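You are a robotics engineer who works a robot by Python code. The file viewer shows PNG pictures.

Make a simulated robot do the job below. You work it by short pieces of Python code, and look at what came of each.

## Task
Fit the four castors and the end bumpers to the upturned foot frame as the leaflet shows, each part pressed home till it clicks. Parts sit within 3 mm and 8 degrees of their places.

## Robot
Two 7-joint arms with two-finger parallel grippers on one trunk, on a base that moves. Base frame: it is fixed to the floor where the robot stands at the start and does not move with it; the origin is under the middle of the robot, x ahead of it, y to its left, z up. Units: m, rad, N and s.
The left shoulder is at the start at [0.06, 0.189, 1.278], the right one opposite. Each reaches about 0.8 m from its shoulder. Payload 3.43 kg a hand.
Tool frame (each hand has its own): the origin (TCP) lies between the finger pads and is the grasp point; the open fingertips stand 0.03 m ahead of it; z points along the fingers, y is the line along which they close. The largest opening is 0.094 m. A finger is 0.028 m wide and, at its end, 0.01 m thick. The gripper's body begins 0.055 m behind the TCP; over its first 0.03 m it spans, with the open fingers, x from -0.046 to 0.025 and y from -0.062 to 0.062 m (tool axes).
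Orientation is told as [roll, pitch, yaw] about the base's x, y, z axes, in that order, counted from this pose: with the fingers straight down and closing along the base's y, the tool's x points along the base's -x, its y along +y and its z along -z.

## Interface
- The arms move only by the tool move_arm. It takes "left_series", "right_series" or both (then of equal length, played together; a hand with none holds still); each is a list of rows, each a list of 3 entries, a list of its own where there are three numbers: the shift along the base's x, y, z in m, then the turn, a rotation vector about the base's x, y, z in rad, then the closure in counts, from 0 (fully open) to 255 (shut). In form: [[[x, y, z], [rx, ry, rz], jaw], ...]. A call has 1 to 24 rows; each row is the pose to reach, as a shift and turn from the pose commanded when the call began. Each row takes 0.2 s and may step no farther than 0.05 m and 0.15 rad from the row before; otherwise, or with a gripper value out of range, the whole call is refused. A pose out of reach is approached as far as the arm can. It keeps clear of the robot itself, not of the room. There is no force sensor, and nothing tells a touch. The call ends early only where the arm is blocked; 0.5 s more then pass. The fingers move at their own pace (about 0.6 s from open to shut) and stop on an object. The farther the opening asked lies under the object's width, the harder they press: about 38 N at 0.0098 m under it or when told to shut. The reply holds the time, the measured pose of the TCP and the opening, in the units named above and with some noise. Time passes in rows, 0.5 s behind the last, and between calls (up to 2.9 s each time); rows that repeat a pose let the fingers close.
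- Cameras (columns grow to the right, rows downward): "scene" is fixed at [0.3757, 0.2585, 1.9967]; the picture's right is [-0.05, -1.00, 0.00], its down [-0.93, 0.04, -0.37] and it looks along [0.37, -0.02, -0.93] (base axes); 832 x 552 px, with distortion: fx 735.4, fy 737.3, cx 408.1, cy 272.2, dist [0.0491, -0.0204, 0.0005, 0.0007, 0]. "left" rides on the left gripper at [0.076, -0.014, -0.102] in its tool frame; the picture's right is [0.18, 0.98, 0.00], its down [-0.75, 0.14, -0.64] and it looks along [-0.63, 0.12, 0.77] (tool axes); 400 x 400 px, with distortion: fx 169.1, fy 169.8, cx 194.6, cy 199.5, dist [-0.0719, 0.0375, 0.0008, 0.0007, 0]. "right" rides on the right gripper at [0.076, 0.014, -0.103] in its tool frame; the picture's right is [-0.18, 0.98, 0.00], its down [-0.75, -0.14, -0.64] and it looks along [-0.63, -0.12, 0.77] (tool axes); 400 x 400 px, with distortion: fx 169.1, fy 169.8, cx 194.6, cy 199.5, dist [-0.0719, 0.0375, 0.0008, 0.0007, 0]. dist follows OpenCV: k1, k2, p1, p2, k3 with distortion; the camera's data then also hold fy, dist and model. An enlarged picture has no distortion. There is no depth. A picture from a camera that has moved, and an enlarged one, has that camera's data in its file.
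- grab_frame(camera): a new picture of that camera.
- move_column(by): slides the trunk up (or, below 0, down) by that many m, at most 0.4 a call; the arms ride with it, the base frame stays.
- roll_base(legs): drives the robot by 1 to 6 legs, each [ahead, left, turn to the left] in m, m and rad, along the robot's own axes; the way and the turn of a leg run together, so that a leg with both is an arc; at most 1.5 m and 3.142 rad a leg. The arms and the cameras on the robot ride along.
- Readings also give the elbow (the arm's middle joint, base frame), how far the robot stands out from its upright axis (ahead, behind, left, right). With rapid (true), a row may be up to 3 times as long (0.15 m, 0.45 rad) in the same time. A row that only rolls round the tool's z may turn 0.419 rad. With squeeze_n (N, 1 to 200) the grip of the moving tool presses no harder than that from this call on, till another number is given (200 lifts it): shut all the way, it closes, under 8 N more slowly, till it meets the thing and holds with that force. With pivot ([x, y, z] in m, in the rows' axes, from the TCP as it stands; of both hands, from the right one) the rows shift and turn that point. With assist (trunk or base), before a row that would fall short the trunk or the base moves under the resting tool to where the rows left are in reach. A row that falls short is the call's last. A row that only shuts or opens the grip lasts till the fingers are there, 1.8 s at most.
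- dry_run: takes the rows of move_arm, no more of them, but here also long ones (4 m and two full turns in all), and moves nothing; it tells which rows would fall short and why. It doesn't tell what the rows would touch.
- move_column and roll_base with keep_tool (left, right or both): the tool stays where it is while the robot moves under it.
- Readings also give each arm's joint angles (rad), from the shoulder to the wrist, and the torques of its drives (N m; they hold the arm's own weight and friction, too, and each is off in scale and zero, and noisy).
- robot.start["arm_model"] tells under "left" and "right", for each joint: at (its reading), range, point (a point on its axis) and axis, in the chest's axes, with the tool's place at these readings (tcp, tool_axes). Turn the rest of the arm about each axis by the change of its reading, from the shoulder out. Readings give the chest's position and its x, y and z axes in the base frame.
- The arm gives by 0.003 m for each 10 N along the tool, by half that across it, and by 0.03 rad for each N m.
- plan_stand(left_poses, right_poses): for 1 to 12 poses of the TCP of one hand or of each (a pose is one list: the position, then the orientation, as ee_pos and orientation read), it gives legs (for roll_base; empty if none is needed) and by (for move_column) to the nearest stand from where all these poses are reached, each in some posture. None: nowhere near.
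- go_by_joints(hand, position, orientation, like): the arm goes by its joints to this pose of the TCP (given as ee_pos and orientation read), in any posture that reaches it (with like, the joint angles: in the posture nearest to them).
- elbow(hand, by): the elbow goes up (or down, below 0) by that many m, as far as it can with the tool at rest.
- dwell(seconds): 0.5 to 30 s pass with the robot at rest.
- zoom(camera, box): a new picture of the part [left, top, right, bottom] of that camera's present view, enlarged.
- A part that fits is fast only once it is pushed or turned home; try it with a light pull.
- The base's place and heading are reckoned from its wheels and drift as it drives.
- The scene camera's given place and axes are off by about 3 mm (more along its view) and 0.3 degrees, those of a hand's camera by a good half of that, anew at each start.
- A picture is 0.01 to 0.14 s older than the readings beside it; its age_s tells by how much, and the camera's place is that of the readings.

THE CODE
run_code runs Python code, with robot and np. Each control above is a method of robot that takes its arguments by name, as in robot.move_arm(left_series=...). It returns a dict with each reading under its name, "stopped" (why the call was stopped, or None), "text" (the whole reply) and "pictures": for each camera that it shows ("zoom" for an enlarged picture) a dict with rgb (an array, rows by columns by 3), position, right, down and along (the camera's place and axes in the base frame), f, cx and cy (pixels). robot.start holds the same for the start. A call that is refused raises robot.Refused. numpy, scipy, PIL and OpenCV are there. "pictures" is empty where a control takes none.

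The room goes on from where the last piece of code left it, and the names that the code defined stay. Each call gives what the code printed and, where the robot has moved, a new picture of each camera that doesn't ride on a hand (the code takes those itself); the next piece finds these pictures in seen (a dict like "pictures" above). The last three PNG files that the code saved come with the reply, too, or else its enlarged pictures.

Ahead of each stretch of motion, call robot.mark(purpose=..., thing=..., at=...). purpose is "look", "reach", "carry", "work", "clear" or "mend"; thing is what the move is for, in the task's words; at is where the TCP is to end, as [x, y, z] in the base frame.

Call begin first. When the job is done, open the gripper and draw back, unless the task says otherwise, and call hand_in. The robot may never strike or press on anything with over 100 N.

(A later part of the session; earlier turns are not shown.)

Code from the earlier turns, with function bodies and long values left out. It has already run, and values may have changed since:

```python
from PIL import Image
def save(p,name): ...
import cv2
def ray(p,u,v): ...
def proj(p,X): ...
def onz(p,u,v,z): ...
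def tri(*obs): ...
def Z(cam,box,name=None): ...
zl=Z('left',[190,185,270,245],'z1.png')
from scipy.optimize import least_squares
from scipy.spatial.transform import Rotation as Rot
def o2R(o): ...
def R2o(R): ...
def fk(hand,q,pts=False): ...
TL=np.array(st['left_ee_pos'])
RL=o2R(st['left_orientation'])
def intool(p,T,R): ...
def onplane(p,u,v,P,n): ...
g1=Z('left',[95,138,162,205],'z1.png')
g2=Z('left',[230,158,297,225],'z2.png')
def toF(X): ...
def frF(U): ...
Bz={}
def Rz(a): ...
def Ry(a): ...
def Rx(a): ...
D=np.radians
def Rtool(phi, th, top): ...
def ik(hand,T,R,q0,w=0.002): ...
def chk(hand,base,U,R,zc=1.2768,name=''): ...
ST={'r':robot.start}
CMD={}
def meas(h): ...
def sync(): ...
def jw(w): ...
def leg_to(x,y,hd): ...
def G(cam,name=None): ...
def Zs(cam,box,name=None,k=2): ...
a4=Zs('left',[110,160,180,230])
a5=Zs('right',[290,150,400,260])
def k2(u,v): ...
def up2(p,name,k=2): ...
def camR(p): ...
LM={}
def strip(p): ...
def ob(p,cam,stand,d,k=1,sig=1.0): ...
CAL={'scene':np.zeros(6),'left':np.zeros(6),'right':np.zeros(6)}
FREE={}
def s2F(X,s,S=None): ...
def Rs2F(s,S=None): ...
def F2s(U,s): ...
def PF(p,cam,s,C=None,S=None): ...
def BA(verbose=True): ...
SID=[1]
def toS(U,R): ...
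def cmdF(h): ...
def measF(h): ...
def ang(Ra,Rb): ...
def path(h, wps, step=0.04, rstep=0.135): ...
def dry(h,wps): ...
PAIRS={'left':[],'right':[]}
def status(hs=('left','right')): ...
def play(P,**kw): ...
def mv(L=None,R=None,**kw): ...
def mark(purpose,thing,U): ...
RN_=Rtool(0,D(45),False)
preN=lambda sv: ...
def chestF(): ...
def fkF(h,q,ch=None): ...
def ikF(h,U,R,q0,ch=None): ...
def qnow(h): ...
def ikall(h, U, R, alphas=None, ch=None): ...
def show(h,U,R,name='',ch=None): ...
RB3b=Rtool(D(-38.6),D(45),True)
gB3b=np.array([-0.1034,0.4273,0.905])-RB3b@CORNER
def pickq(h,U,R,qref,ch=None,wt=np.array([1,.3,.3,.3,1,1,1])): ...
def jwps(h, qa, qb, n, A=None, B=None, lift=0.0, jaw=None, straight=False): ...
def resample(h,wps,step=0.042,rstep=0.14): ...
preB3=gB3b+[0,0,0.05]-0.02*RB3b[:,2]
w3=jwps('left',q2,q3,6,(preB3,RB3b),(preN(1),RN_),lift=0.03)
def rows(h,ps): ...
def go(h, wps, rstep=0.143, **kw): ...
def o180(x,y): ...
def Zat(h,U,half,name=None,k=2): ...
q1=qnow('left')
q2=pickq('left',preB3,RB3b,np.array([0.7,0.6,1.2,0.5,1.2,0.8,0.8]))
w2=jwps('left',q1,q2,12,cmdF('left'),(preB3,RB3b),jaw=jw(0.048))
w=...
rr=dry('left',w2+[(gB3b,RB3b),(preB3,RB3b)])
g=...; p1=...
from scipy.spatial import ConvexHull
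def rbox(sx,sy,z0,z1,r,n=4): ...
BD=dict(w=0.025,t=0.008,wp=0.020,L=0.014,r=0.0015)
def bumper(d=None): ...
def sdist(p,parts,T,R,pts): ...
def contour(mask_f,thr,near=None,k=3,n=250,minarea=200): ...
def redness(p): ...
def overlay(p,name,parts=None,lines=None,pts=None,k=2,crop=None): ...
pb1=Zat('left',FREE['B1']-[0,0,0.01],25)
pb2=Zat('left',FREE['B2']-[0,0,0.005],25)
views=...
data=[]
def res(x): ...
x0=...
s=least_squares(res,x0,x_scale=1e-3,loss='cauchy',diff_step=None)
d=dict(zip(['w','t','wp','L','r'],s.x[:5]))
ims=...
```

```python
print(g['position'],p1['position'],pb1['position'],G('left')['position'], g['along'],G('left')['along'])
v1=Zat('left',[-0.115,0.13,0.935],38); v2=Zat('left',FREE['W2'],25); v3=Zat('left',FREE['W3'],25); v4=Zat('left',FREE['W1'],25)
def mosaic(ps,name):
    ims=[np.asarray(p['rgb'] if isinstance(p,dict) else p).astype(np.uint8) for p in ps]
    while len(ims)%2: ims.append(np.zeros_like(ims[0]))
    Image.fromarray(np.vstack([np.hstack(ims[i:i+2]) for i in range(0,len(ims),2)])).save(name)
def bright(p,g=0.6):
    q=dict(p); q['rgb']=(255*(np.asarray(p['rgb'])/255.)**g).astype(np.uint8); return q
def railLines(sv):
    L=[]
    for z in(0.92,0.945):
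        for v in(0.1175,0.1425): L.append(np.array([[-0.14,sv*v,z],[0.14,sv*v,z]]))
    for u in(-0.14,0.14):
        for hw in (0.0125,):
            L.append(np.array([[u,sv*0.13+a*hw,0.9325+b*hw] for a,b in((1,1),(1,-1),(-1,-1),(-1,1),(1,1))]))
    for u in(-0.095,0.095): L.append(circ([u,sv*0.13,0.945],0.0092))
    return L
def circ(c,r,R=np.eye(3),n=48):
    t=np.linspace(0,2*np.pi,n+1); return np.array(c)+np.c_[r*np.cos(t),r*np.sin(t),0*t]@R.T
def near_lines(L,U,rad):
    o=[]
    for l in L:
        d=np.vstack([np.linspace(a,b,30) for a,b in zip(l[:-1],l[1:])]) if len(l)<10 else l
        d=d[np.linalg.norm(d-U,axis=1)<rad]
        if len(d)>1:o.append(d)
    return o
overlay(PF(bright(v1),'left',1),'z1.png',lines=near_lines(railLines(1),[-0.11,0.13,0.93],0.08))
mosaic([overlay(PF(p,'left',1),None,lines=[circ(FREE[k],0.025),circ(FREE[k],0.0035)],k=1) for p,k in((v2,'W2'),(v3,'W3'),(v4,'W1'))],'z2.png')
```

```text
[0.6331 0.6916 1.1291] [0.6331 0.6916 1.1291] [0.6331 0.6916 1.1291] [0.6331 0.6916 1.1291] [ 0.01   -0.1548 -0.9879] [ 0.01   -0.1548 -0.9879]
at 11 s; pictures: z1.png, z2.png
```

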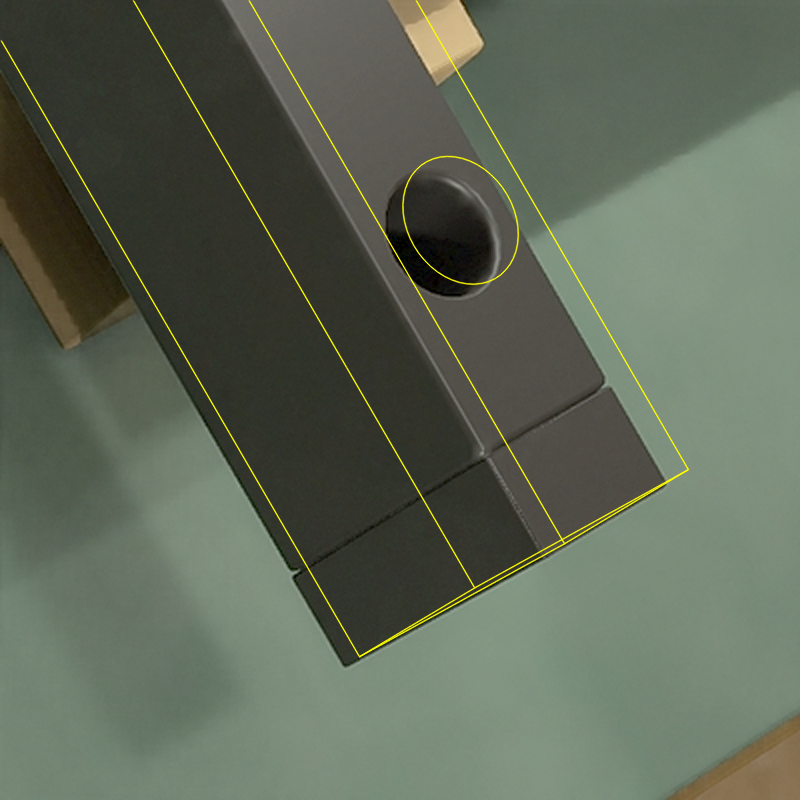

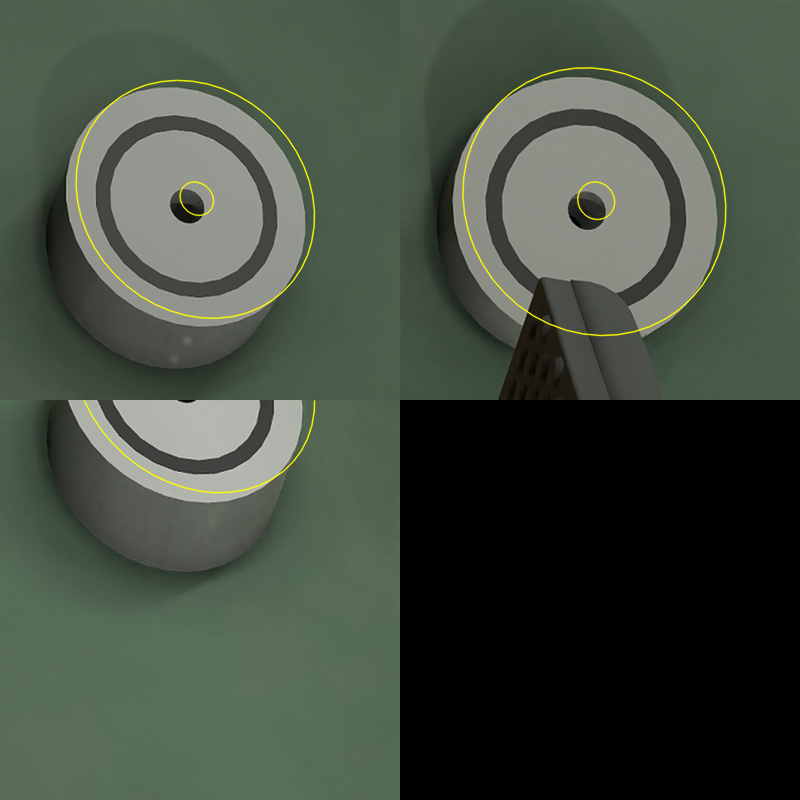

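```python
ob(v1,'left',1,{'LNh':(443,233),'LNto':(541,553),'LNti':(666,487),'LNbo':(345,667)},k=2)
ob(v2,'left',1,{'W2':(187,206)});ob(v3,'left',1,{'W3':(187,210)});ob(p1,'left',1,{'B3':(385,420)},k=2,sig=1.5)
ob(pb2,'left',1,{'B2':(201,186)},sig=2.5);ob(pb1,'left',1,{'B1':(179,132)},sig=3)
BA()
for n,v in FREE.items(): print(n,v)
for p,(T,R) in PAIRS['left']:
    t=intool(p,T,R);print(t['position'],t['along'],t['right'])
```

```text
{'scene': array([-0.0043,  0.0037, -0.0005,  0.0032,  0.0036, -0.0002]), 'left': array([ 0.    , -0.0004, -0.0018, -0.0022,  0.0036, -0.0002]), 'right': array([ 0.0015, -0.0005,  0.0016,  0.0005,  0.0002, -0.0007])}
{0: array([ 0.0049,  0.0052, -0.0099, -0.0019]), 1: array([ 0.0078,  0.0096, -0.0043, -0.0019])}
rms 0.6504268893385483 [('left', 1, 'B2', array([-2. ,  0.9])), ('left', 1, 'LNti', array([ 0.7, -2. ])), ('left', 1, 'LNto', array([1.3, 1.6])), ('right', 0, 'LFti', array([-2.1,  0.3])), ('scene', None, 'RFti', array([-1.8, -0.4]))]
A1l [-0.0334 -0.2082  0.9508]
A1r [-0.0333 -0.2422  0.9501]
B1 [0.1049 0.3515 0.9128]
B2 [-0.0145  0.371   0.913 ]
B3 [-0.1038  0.427   0.9114]
B4 [-0.0908 -0.2687  0.9128]
O [-0.1792  0.3485  0.8965]
S1 [-0.13   -0.2345  0.9211]
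S1bb [-0.1439 -0.2205  0.8913]
S1bt [-0.1447 -0.22    0.9129]
S2 [-0.1299 -0.2897  0.9207]
W1 [0.114  0.2162 0.9047]
W2 [-0.0065  0.2636  0.9038]
W3 [-0.1022  0.3486  0.9037]
W4 [0.1141 0.0464 0.9039]
W7 [ 0.0716 -0.3414  0.904 ]
W8 [ 0.1508 -0.3702  0.9051]
[ 0.0773 -0.0128 -0.1028] [-0.6302  0.1188  0.7674] [0.1863 0.9826 0.0008]
[ 0.075  -0.0157 -0.1035] [-0.6301  0.1172  0.7676] [0.1831 0.9831 0.0003]
at 11 s; pictures: none, as the robot has not moved
```

```python
k1=Zs('left',[135,140,205,210]);k2_=Zs('left',[195,150,265,220])
up2(bright(k1),'z1.png');up2(bright(k2_),'z2.png')
t=intool(k1,*meas('left'));print(t['position'])
for p in (k1,k2_):
    t=intool(p,*meas('left'))
    print(2*proj(t,[[x,y,0.029] for y in(-0.0255,0.0255) for x in(0.014,-0.014)]))
```

```text
[ 0.075  -0.0157 -0.1035]
[[ 397.9923  128.425 ]
 [ 367.8023  446.9456]
 [1067.1785  245.2603]
 [ 965.4988  539.3981]]
[[-289.4077   14.425 ]
 [-319.5977  332.9456]
 [ 379.7785  131.2603]
 [ 278.0988  425.3981]]
at 11 s; pictures: z1.png, z2.png
```

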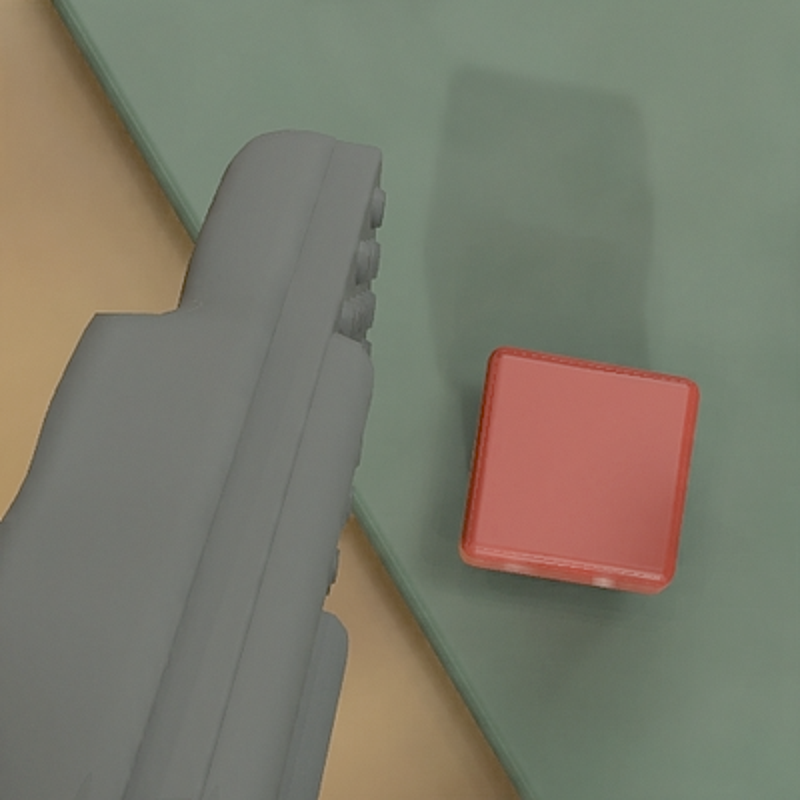

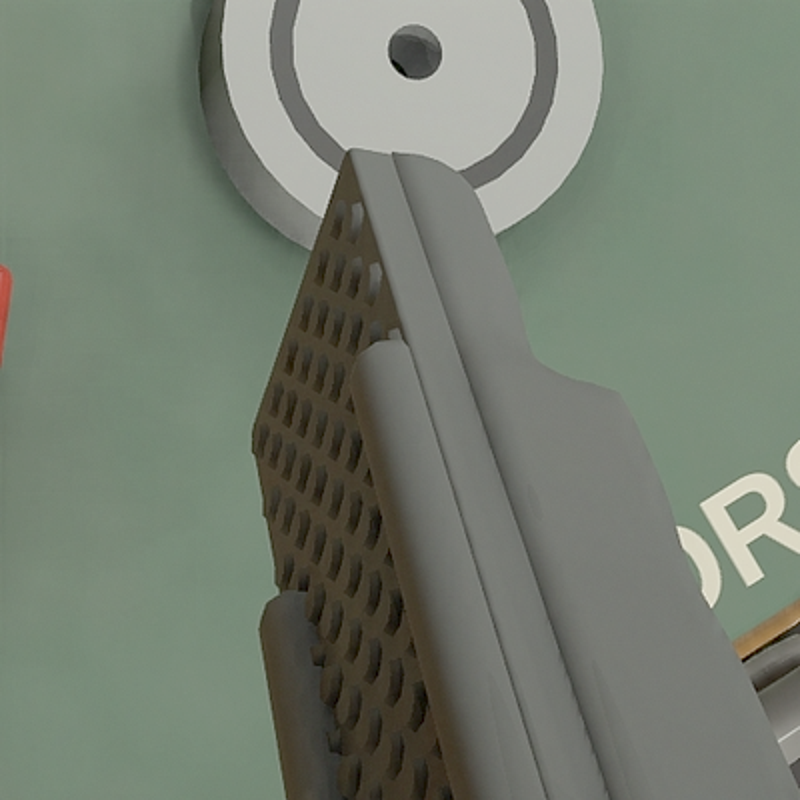

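```python
MNT={}
def mean_mount(h,extra):
    ts=[intool(p,T,R) for p,(T,R) in PAIRS[h]+extra]
    Rm=Rot.from_matrix([camR(t) for t in ts]).mean().as_matrix(); return np.mean([t['position'] for t in ts],0),Rm
PAIRS['left']+=[(strip(zl),(TL,RL))]
def camT(p,pos,Rc):
    q=dict(p); q['position']=pos; q['right'],q['down'],q['along']=Rc.T; return q
def fit_mount(h,obs,pos0,Rc0):
    Rc0=Rc0@Rot.from_rotvec(CAL[h][3:]).as_matrix()
    def res(x):
        pos=pos0+x[:3];Rc=Rc0@Rot.from_rotvec(x[3:6]).as_matrix();o=[]
        for p,w,sx,sy,q in obs: o+=list((proj(camT(p,pos,Rc),[sx*x[8],sy*(w/2+x[6]),x[7]])-q)/1.5)
        return np.r_[o,x[:3]/0.002,x[3:6]/0.002,(x[6]-0.001)/0.001,(x[7]-0.0298)/0.0005,(x[8]-0.0135)/0.001]
    s=least_squares(res,np.r_[np.zeros(6),0.001,0.03,0.0135],x_scale=1e-3); print(s.x*1000,np.round(s.fun,1))
    return pos0+s.x[:3],Rc0@Rot.from_rotvec(s.x[3:6]).as_matrix()
pos0,Rc0=mean_mount('left',[]);print(pos0,Rc0.T)
fobs=[(k1,0.0479,1,-1,k2(381,147)),(k2_,0.0479,1,1,k2(348,148)),(k2_,0.0479,-1,1,k2(253,428)),(g1,0.0939,1,-1,(270,66)),(g1,0.0939,-1,-1,(273,228)),(g2,0.0939,1,1,(122,59)),(g2,0.0939,-1,1,(60,200))]
MNT['left']=fit_mount('left',fobs,np.array([0.076,-0.014,-0.1032]),Rc0); print(MNT['left'][0],'BA says',np.array([0.076,-0.014,-0.1032])+Rc0@CAL['left'][:3])
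data=[]
for i,(k,vs) in enumerate(views.items()):
    for p,cam,s in vs:
        pf=PF(p,cam,s); data.append((i,pf,contour(redness(p),0.2,proj(pf,FREE[k]-[0,0,0.003]))))
def res(x):
    d=dict(w=x[0],t=x[1],wp=x[2],L=x[3],r=x[4]); parts=bumper(d); out=[]
    for j,(i,pf,c) in enumerate(data):
        T=np.r_[x[6+3*i:8+3*i],x[5]]; sh=x[15+2*j:17+2*j]; sc=np.linalg.norm(T-pf['position'])/pf['f']
        out.append(sdist(pf,parts,T,Rz(x[8+3*i]),c+sh/sc)*sc/0.0002); out.append(sh/0.0002)
    return np.concatenate(out)
x0=np.r_[0.025,0.008,0.02,0.014,0.0015,0.904,FREE['B3'][:2],D(-38.6),FREE['B2'][:2],D(-38.6),FREE['B1'][:2],D(-12),np.zeros(2*len(data))]
s=least_squares(res,x0,x_scale=1e-3,loss='soft_l1');print(s.x[:6]*1000,s.x[6:15].reshape(3,3)*[1,1,57.3],s.x[15:].reshape(-1,2)*1000,sep='\n')
d=dict(zip(['w','t','wp','L','r'],s.x[:5]))
ims=[overlay(bright(data[j][1]),None,[V@Rz(s.x[8+3*data[j][0]]).T+np.r_[s.x[6+3*data[j][0]:8+3*data[j][0]],s.x[5]] for V in bumper(d)],k=1,pts=data[j][2][::4]) for j in (0,1,3,6)]
mosaic(ims,'z1.png'); up2(bright(pb1),'z2.png')
```

```text
[ 0.0759 -0.0143 -0.1032] [[ 0.184   0.9829  0.0006]
 [-0.7542  0.1415 -0.6412]
 [-0.6303  0.1176  0.7674]]
[ 0.0417 -0.6163  1.4031  0.2426 -0.4714  0.7178  0.9953 29.7123 13.5109] [ 0.1  0.5  0.4  0.2  0.1  1.1 -0.2 -0.5  0.2 -0.6  0.2 -0.  -0.8 -0.9  0.  -0.3  0.7  0.1 -0.2  0.4 -0.  -0.2  0. ]
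[ 0.076  -0.0146 -0.1018] BA says [ 0.0774 -0.0143 -0.1043]
[ 24.9751  10.2284  19.9504  10.7223   2.2665 903.7901]
[[ -0.1038   0.4269 -38.8555]
 [ -0.0144   0.3714 -39.7347]
 [  0.105    0.3513 -12.8472]]
[[ 0.262  -0.3118]
 [ 0.1179 -0.0796]
 [-0.0279 -0.0554]
 [ 0.3382 -0.0487]
 [ 0.5765 -0.3005]
 [ 0.181   0.1509]
 [ 0.1357 -0.6853]
 [ 0.4104  0.0714]
 [ 0.4712  0.1333]]
at 11 s; pictures: z1.png, z2.png
```

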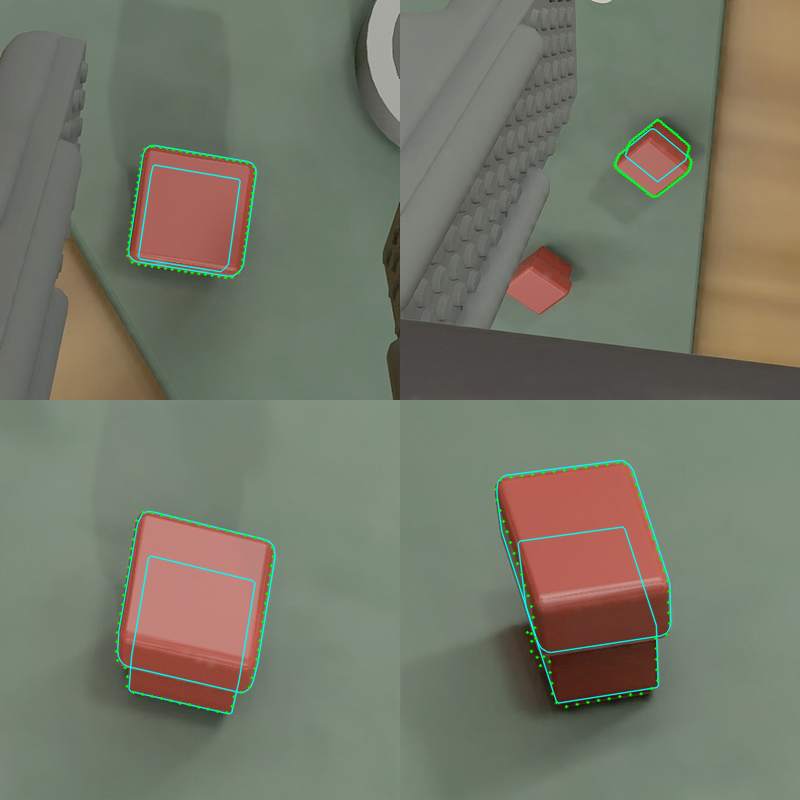

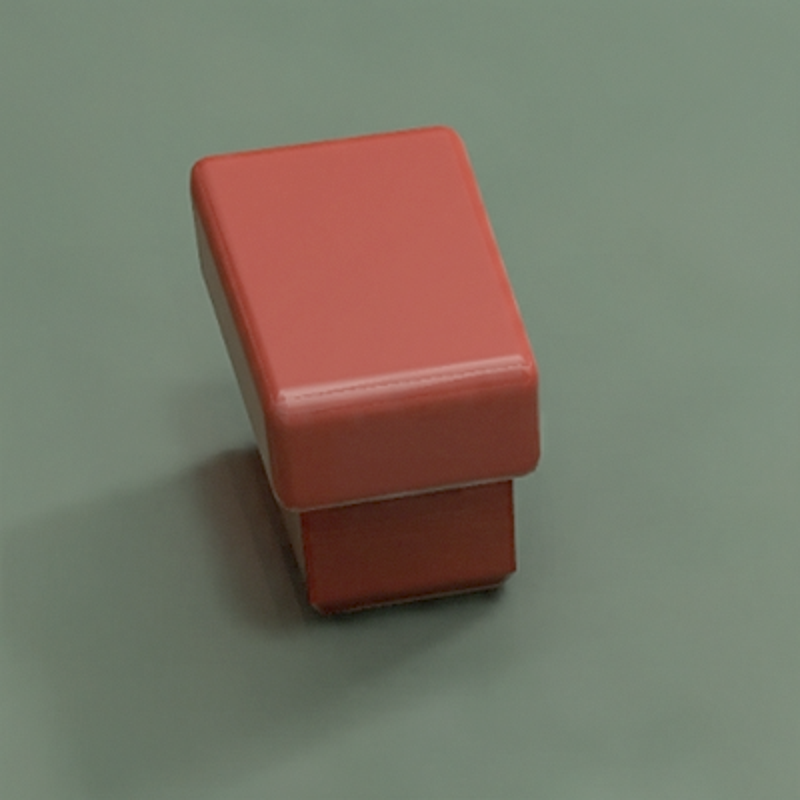

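```python
BD=dict(w=0.025,t=0.010,wp=0.020,L=0.0135,r=0.002)
def bumper(d=None):
    d=d or BD; a=d['wp']/2; L=d['L']; c=0.002; e=0.0015
    pl=[[sx*w,sy*w,z] for sx in(-1,1) for sy in(-1,1) for w,z in((a,0.001),(a,-L+c),(a-e,-L))]
    return [rbox(d['w'],d['w'],0,d['t'],d['r']),np.array(pl)]
CORNER=np.array([-0.0135,0,0.0297]);CORNU=np.array([0.0135,0,0.0297])
def tcpF(h,p=None):
    pf=PF(p or G(h),h,SID[0]); Rt=camR(pf)@MNT[h][1].T; return pf['position']-Rt@MNT[h][0],Rt
def inT(h,p): return camT(p,*MNT[h])
def corr(h,p=None):
    # returns a function: wanted true pose -> pose to command
    U,R=tcpF(h,p);Uc,Rc=cmdF(h); dU=Uc-U; dR=Rc@R.T
    print('offset cmd-true mm',np.round(dU*1000,1),'mrad',np.round(Rot.from_matrix(dR).as_rotvec()*1000))
    return lambda Ud,Rd,*a:(np.array(Ud)+dU,dR@Rd)+a
def fit_sil(pf,parts,T,R,c,free=(0,1,2,5),prior=None,verbose=True,sig=0.00015):
    free=list(free); T=np.array(T,float); sc=np.linalg.norm(T-pf['position'])/pf['f']
    def un(x):
        d=np.zeros(6);d[free]=x; return T+d[:3],Rot.from_rotvec(d[3:]).as_matrix()@R
    def res(x):
        r=sdist(pf,parts,*un(x),c)*sc/sig
        return np.r_[r,x/np.array(prior)] if prior is not None else r
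    s=least_squares(res,np.zeros(len(free)),x_scale=1e-3,loss='soft_l1',jac='3-point'); s=least_squares(res,s.x,x_scale=1e-3,loss='cauchy',jac='3-point')
    if verbose: print('fit d',np.round(s.x*1000,2),'med res mm %.3f'%(np.median(np.abs(s.fun[:len(c)]))*sig*1000))
    return un(s.x)
pf=PF(p1,'left',1); Tb,Rb=fit_sil(pf,bumper(),[-0.1038,0.4269,0.9038],Rz(D(-38.85)),contour(redness(p1),0.2))
print(Tb)
RB3b=Rtool(D(-38.9),D(45),True); Tb=np.array([-0.1038,0.4269,0.9038]) if abs(Tb[2]-0.9038)>0.003 else Tb
gB3b=Tb+[0,0,0.0012]-RB3b@CORNER
C=corr('left')
go('left',[C(gB3b+[0,0,0.012],RB3b,jw(0.040),0.03),C(gB3b,RB3b,jw(0.040),0.012)])
def cap_in_hand(h,name='z1.png',guess=None,free=(0,1,2,3,4,5),prior=(.003,.003,.003,.01,.01,.01),thr=0.2):
    g=G(h); c=proj(inT(h,g),guess[0]); p=Zs(h,[c[0]-36,c[1]-36,c[0]+36,c[1]+36]); pt=inT(h,p)
    cc=contour(redness(p),thr); T,R=fit_sil(pt,bumper(),guess[0],guess[1],cc,free=free,prior=prior)
    overlay(bright(pt),name,[V@R.T+T for V in bumper()],pts=cc[::3]); return T,R
Ut,Rt=tcpF('left'); guess=(Rt.T@(Tb-Ut),Rt.T@Rb); print('guess',guess[0])
Th,Rh=cap_in_hand('left',guess=guess); print(Th,'corner in bumper frame',Rh.T@(CORNER-Th))
```

```text
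fit d [-0.19  0.43  0.41 -1.3 ] med res mm 0.048
[-0.104   0.4273  0.9042]
offset cmd-true mm [ 3.  -0.3 -3.8] mrad [ 3. -8. -5.]
left at [-0.1131  0.4332  0.9327] err [-3.2 -0.9  0.6] mrad [0. 7. 4.] w 0.0399 q [0.69 1.01 0.62 1.09 1.35 0.79 0.58] tq [-0.28, -13.77, -8.83, -3.66, 0.44, 0.66, 0.0] elb [-0.33  0.43  1.32]
guess [-0.0143 -0.0014  0.0307]
fit d [ -0.34   1.8    1.1  -11.87 -15.19  -6.78] med res mm 0.036
[-0.0146  0.0004  0.0318] corner in bumper frame [-0.0007  0.0003  0.0022]
at 12 s; pictures: scene, z1.png
```

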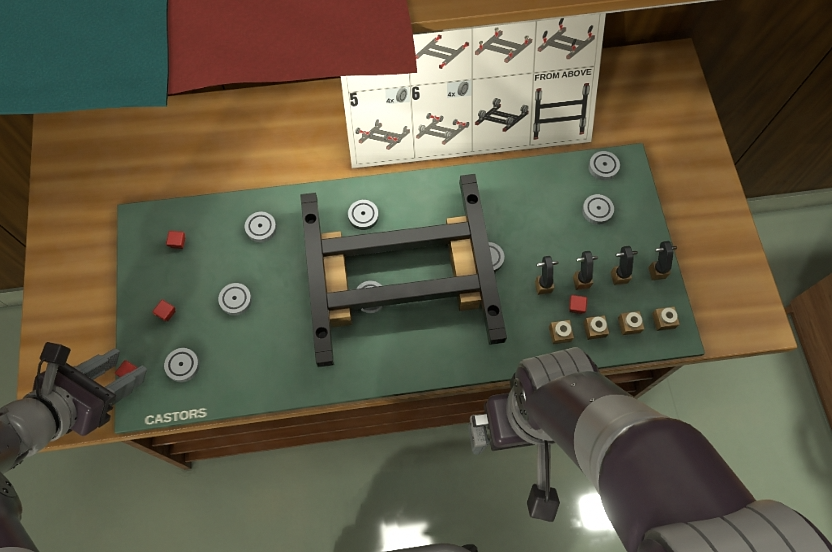

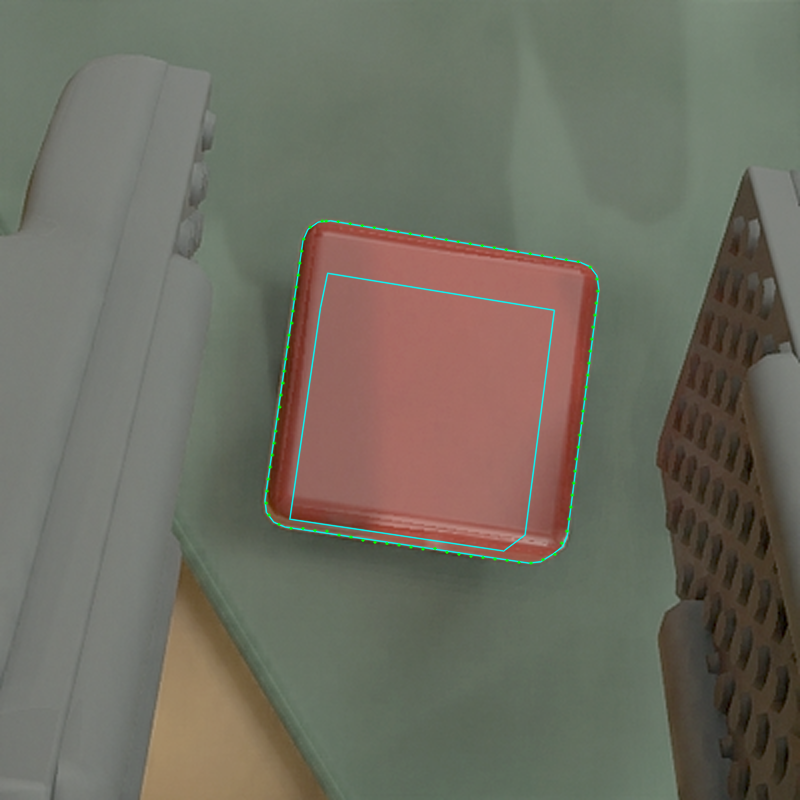

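```python
Uc,Rc=cmdF('left')
go('left',[(None,None,255)])
mark('carry','end bumper',np.array([-0.155,0.13,0.9325])-RN_@CORNER)
go('left',[(Uc+[0,0,0.015],None,255,0.015),(Uc+[-0.02,-0.02,0.085],None,255)])
Th,Rh=cap_in_hand('left',guess=(Th,Rt.T@Rb),prior=(.003,.003,.003,.005,.005,.005)); print(Th,'corner in bumper frame',Rh.T@(CORNER-Th),'axis in tool',Rh[:,2])
vwN=lambda sv: np.array([-0.195,sv*0.13,0.9325+0.05])-RN_@CORNER
qa=qnow('left'); qb=pickq('left',vwN(1),RN_,np.array([-.56,.7,.85,1.8,.46,-1,.16])); print(qb)
for t in np.linspace(0,1,9):
    U,R=fkF('left',qa+(qb-qa)*t); print(np.round(U,3),np.round(R[:,2],2),'cam',np.round(U+R@MNT['left'][0],3))
```

```text
left at [-0.1132  0.4333  0.9331] err [-3.3 -0.9  1. ] mrad [-2. -0.  3.] w 0.0238 q [0.69 1.01 0.63 1.09 1.36 0.79 0.57] tq [0.02, -13.63, -8.79, -3.76, 0.29, 0.77, -0.02] elb [-0.33  0.44  1.31]
left at [-0.1313  0.4135  1.0185] err [-1.4 -0.6  1.4] mrad [ 5.  6. -1.] w 0.0238 q [0.68 0.67 0.69 1.36 1.35 0.78 0.6 ] tq [0.48, -12.41, -9.16, -3.82, 0.32, 0.81, -0.02] elb [-0.35  0.41  1.4 ]
fit d [  -2.2     0.61    1.94   -2.69 -106.07   -2.02] med res mm 0.309
[-0.0168  0.001   0.0337] corner in bumper frame [-0.001   0.001   0.0051] axis in tool [ 0.7766 -0.005  -0.6299]
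[-0.5583  0.5497  0.804   1.9964  0.4694 -0.9674  0.1331]
[-0.134  0.411  1.02 ] [ 0.55 -0.44 -0.71] cam [-0.139  0.433  1.146]
[-0.155  0.363  0.981] [ 0.36 -0.38 -0.85] cam [-0.143  0.357  1.109]
[-0.18   0.329  0.955] [ 0.21 -0.25 -0.95] cam [-0.163  0.291  1.076]
[-0.2    0.305  0.941] [ 0.14 -0.08 -0.99] cam [-0.194  0.238  1.05 ]
[-0.212  0.285  0.937] [ 0.16  0.08 -0.98] cam [-0.23   0.199  1.031]
[-0.215  0.261  0.943] [ 0.26  0.2  -0.95] cam [-0.266  0.171  1.018]
[-0.213  0.229  0.955] [ 0.41  0.23 -0.88] cam [-0.298  0.15   1.011]
[-0.214  0.184  0.972] [ 0.58  0.16 -0.8 ] cam [-0.326  0.133  1.009]
[-0.225  0.13   0.994] [ 0.71  0.   -0.71] cam [-0.351  0.116  1.012]
at 14 s; pictures: scene, z1.png
```

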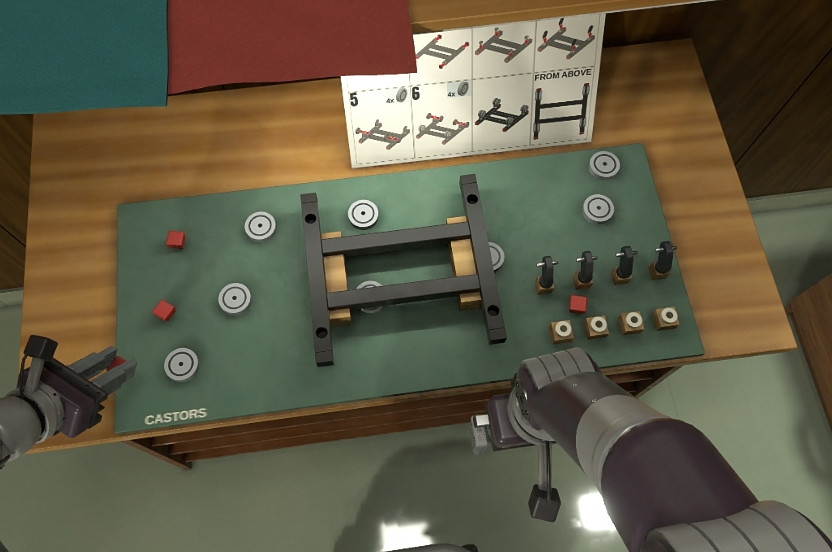

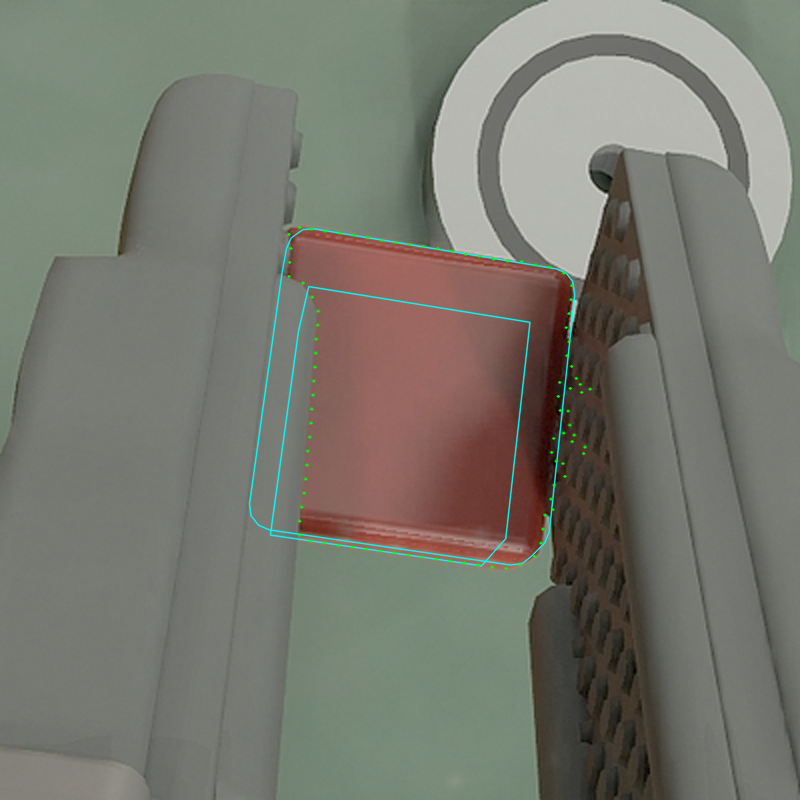

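```python
def cap_in_hand(h,guess,name='z1.png',free=(0,2),prior=(.003,.003),thr=0.2,ymax=0.007):
    g=G(h); c=proj(inT(h,g),guess[0]); p=Zs(h,[c[0]-36,c[1]-36,c[0]+36,c[1]+36]); pt=inT(h,p)
    cc=contour(redness(p),thr,n=400); d=np.linalg.norm(guess[0]-pt['position'])
    yy=np.array([(lambda o,r:(o+r*d)[1])(*ray(pt,*q)) for q in cc]); cc=cc[np.abs(yy)<ymax]
    T,R=fit_sil(pt,bumper(),guess[0],guess[1],cc,free=free,prior=prior)
    overlay(bright(pt),name,[V@R.T+T for V in bumper()],pts=cc[::3]); return T,R
RbT=RB3b.T@Rz(D(-38.9))
Th,Rh=cap_in_hand('left',(np.array([-0.0146,0,0.0318]),RbT)); print(Th,'corner',Rh.T@(CORNER-Th))
def gj(h,U,R,like):
    T,Rs=toS(U,R)
    r=robot.go_by_joints(hand=h,position=[float(x) for x in T],orientation=[float(x) for x in R2o(Rs)],like=[float(x) for x in like])
    ST['r']=r; CMD[h]=(T,Rs)
    if r['stopped']: print('STOPPED',r['stopped']); CMD[h]=meas(h)
    PAIRS[h].append((strip(G(h)),meas(h))); status([h]); return r
Uv=vwN(1)+[0,0,0.02]
qb=pickq('left',Uv,RN_,np.array([-.56,.4,.95,1.8,.46,-0.9,.16])); print(qb)
r=gj('left',Uv,RN_,qb)
g=G('left','z2.png'); w1_=Zat('left',[-0.14,0.13,0.9325],30); overlay(PF(bright(w1_),'left',1),'z3.png',lines=near_lines(railLines(1),[-0.14,0.13,0.93],0.06))
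```

```text
fit d [-0.35 -0.46] med res mm 0.025
[-0.0149  0.      0.0313] corner [-0.0001 -0.      0.0022]
[-0.5584  0.4562  0.8135  2.0303  0.486  -0.923   0.1048]
Traceback (most recent call last):
  File "code41", line 18, in <module>
    r=gj('left',Uv,RN_,qb)
  File "code41", line 12, in gj
    r=robot.go_by_joints(hand=h,position=[float(x) for x in T],orientation=[float(x) for x in R2o(Rs)],like=[float(x) for x in like])
Refused: it found no way there; nothing moved
at 14 s; pictures: scene, z1.png
```

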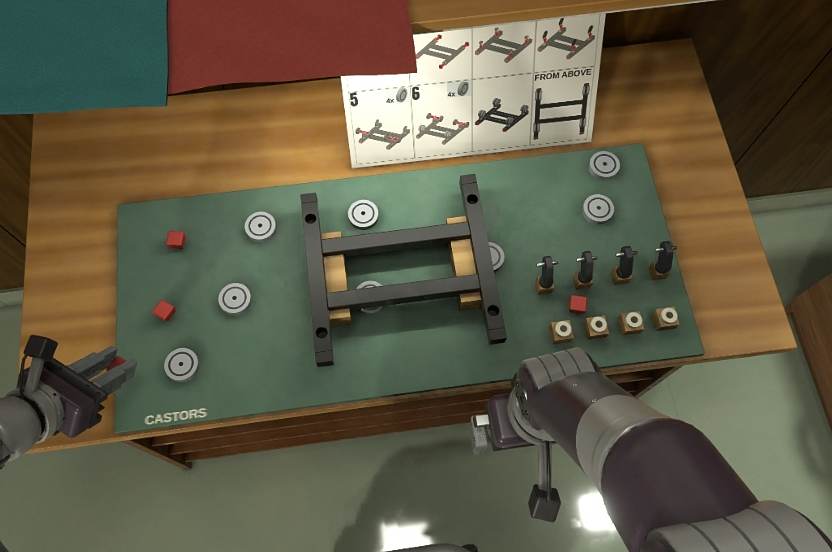

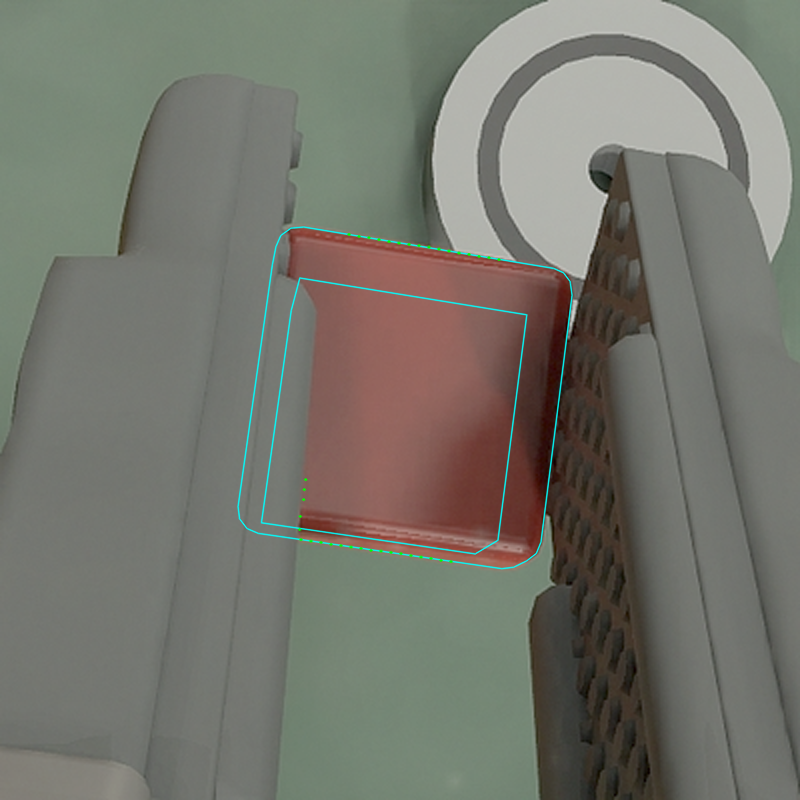

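```python
qa=qnow('left'); qm=qa+(qb-qa)*0.75; Um,Rm=fkF('left',qm); Um[2]=1.005
qm,e=ikF('left',Um,Rm,qm); print(qm,e,[round(fkF('left',qa+(qm-qa)*t)[0][2],3) for t in np.linspace(0,1,7)])
r=gj('left',Um,Rm,qm)
Uv=vwN(1)
qb=pickq('left',Uv,RN_,qnow('left')+[-.3,0,0,.2,-.2,-.4,-.1]); w=jwps('left',qnow('left'),qb,4,cmdF('left'),(Uv,RN_),straight=True)
rr=dry('left',w+[(preN(1),RN_),(preN(1)+[0.06,0,0],RN_)])
if 'every row' in rr['text']:
    go('left',w)
    g=G('left','z2.png'); w1_=Zat('left',[-0.14,0.13,0.9325],30); overlay(PF(bright(w1_),'left',1),'z3.png',lines=near_lines(railLines(1),[-0.14,0.13,0.93],0.06))
```

```text
[-0.2495  0.4268  0.7082  1.9623  0.777  -0.4537  0.1427] 1.1377904375345023e-07 [np.float64(1.02), np.float64(0.994), np.float64(0.978), np.float64(0.972), np.float64(0.975), np.float64(0.987), np.float64(1.005)]
Traceback (most recent call last):
  File "code42", line 4, in <module>
    r=gj('left',Um,Rm,qm)
  File "code41", line 12, in gj
    r=robot.go_by_joints(hand=h,position=[float(x) for x in T],orientation=[float(x) for x in R2o(Rs)],like=[float(x) for x in like])
Refused: it found no way there; nothing moved
at 14 s; pictures: scene
```

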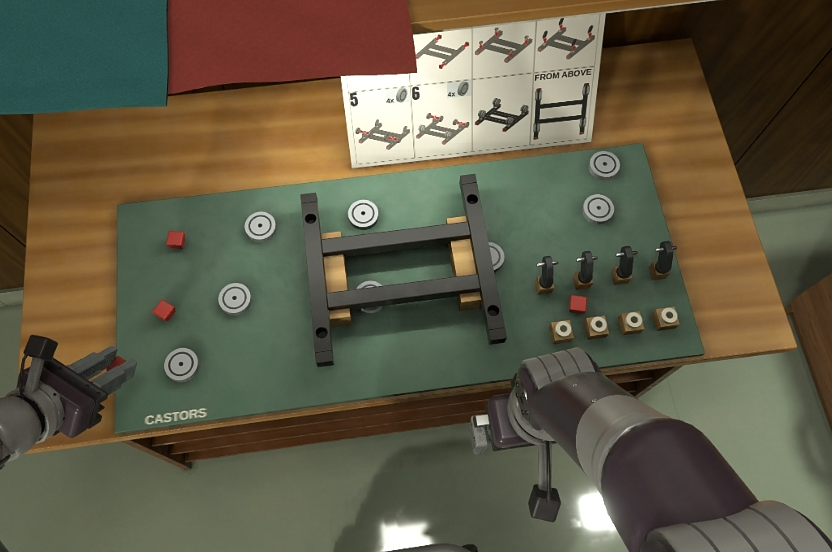

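```python
qa=qnow('left'); Uv=vwN(1); qb=pickq('left',Uv,RN_,np.array([-.56,.55,.8,2.0,.47,-0.97,.13]))
qm=qa+(qb-qa)*0.7; qm[4]=1.1; qm[5]=-0.5; qm[6]=0.1
Um,Rm=fkF('left',qm); print(Um,Rm[:,2]); Um=np.array([-0.205,0.25,1.005]); qm,e=ikF('left',Um,Rm,qm); print(qm)
w=jwps('left',qa,qm,12,cmdF('left'),(Um,Rm),straight=True)+jwps('left',qm,qb,8,(Um,Rm),(Uv,RN_),straight=True)
print(sum(ang(a[1],b[1]) for a,b in zip(w[:-1],w[1:])), ang(cmdF('left')[1],RN_))
rr=dry('left',w+[(preN(1),RN_),(preN(1)+[0.06,0,0],RN_)])
if 'every row' in rr['text']:
    go('left',w)
    g=G('left','z2.png'); w1_=Zat('left',[-0.14,0.13,0.9325],30); overlay(PF(bright(w1_),'left',1),'z3.png',lines=near_lines(railLines(1),[-0.14,0.13,0.93],0.06))
```

```text
[-0.2286  0.2751  0.9551] [ 0.2757  0.3834 -0.8815]
[-0.2537  0.541   0.5745  1.8985  1.4388 -0.4594 -0.2068]
2.780272575304007 2.6591655195376447
left dry: every row is in reach
left at [-0.2271  0.1289  0.9956] err [-1.5 -1.1  1.7] mrad [-2. -7.  2.] w 0.0238 q [-0.57  0.88  0.28  2.33  0.44 -1.1   0.22] tq [0.22, -10.71, -5.41, -0.05, 0.21, -0.85, -0.05] elb [-0.32  0.09  1.4 ]
at 19 s; pictures: scene, z2.png, z3.png
```

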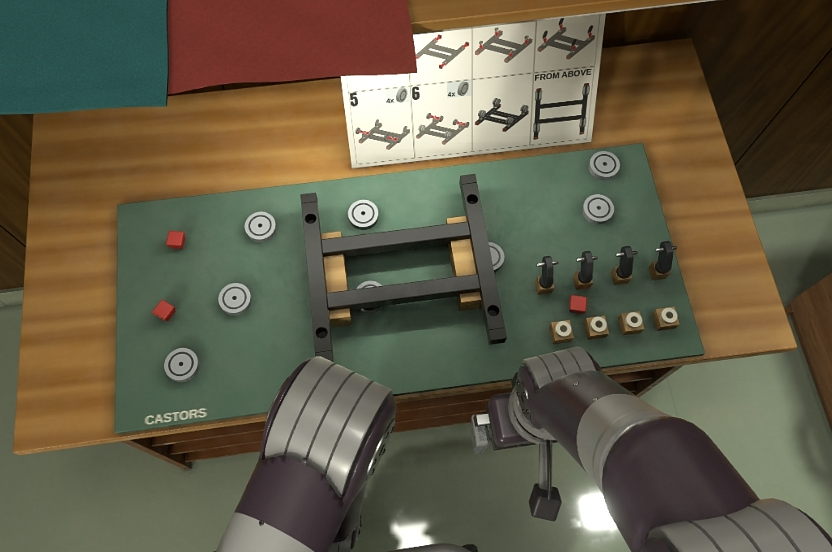

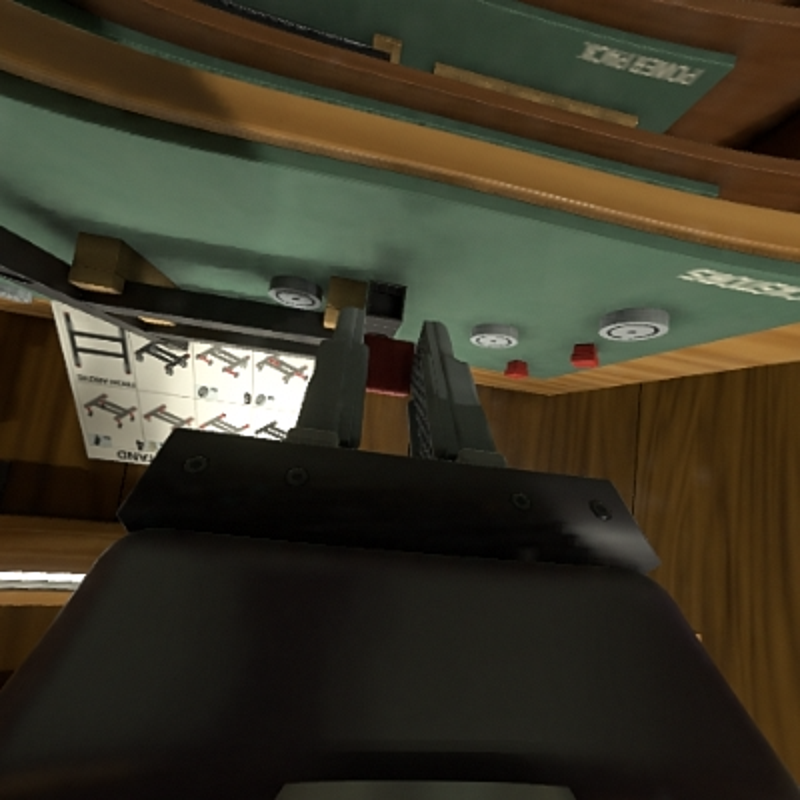

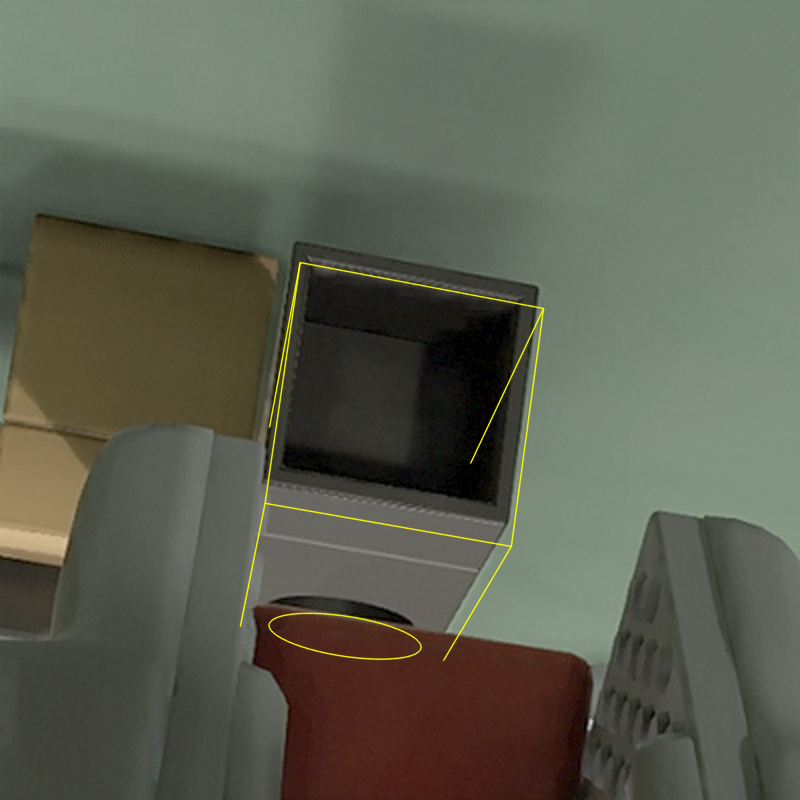

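```python
lf=Z('left',[25,150,160,240]); Image.fromarray(np.asarray(lf['rgb']).astype(np.uint8)).rotate(180).resize((900,900),Image.BICUBIC).save('z2.png')
def loc(h,p,pts,k=2,sp=0.002):
    pf=PF(p,h,SID[0])
    def res(x):
        q=dict(pf);q['position']=pf['position']+x
        return np.r_[np.concatenate([proj(q,LM[n] if isinstance(n,str) else n)-np.array(k2(*uv) if k==2 else uv) for n,uv in (pts.items() if isinstance(pts,dict) else pts)])/0.8,x/sp]
    s=least_squares(res,np.zeros(3),x_scale=1e-3); print('loc shift mm',np.round(s.x*1000,1),'res',np.round(s.fun[:-3],1))
    U,R=tcpF(h,p); return U+s.x,R
def corr2(h,U,R,rot=True):
    Uc,Rc=cmdF(h); dU=Uc-U; dR=Rc@R.T if rot else np.eye(3)
    print('offset cmd-true mm',np.round(dU*1000,1),'mrad',np.round(Rot.from_matrix(Rc@R.T).as_rotvec()*1000))
    return lambda Ud,Rd,*a:(np.array(Ud)+dU,dR@Rd)+a
Ut,Rt=loc('left',w1_,{'LNbi':(294,241),'LNbo':(539,286),'LNto':(506,523)})
C=corr2('left',Ut,Rt)
Th,Rh=cap_in_hand('left',(Th,Rh)); print(Th,RN_@Rh[:,2])
Uhome=np.array([-0.14,0.13,0.9325])-RN_@Th
go('left',[C(Uhome+[-0.03,0,0.008],RN_,255,0.03),C(Uhome+[-0.018,0,0],RN_,255,0.012)])
g=G('left'); w2_=Zat('left',[-0.14,0.11,0.925],45); overlay(PF(bright(w2_),'left',1),'z3.png',lines=near_lines(railLines(1),[-0.14,0.13,0.93],0.06))
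```

```text
loc shift mm [0.1 0.8 2.1] res [ 0.5 -0.6 -0.5  0.1  0.   0.6]
offset cmd-true mm [ 4.   0.7 -4.9] mrad [4. 5. 0.]
fit d [ 0.57 -1.32] med res mm 0.030
[-0.0144  0.      0.03  ] [-1.  0. -0.]
left at [-0.1865  0.131   0.94  ] err [-1.1  0.3  1.4] mrad [-3. -1.  4.] w 0.0238 q [-0.48  1.07  0.26  2.11  0.39 -1.05  0.16] tq [-0.23, -12.06, -5.69, -0.2, 0.22, -0.8, -0.02] elb [-0.29  0.11  1.35]
at 21 s; pictures: scene, z2.png, z1.png, z3.png
```

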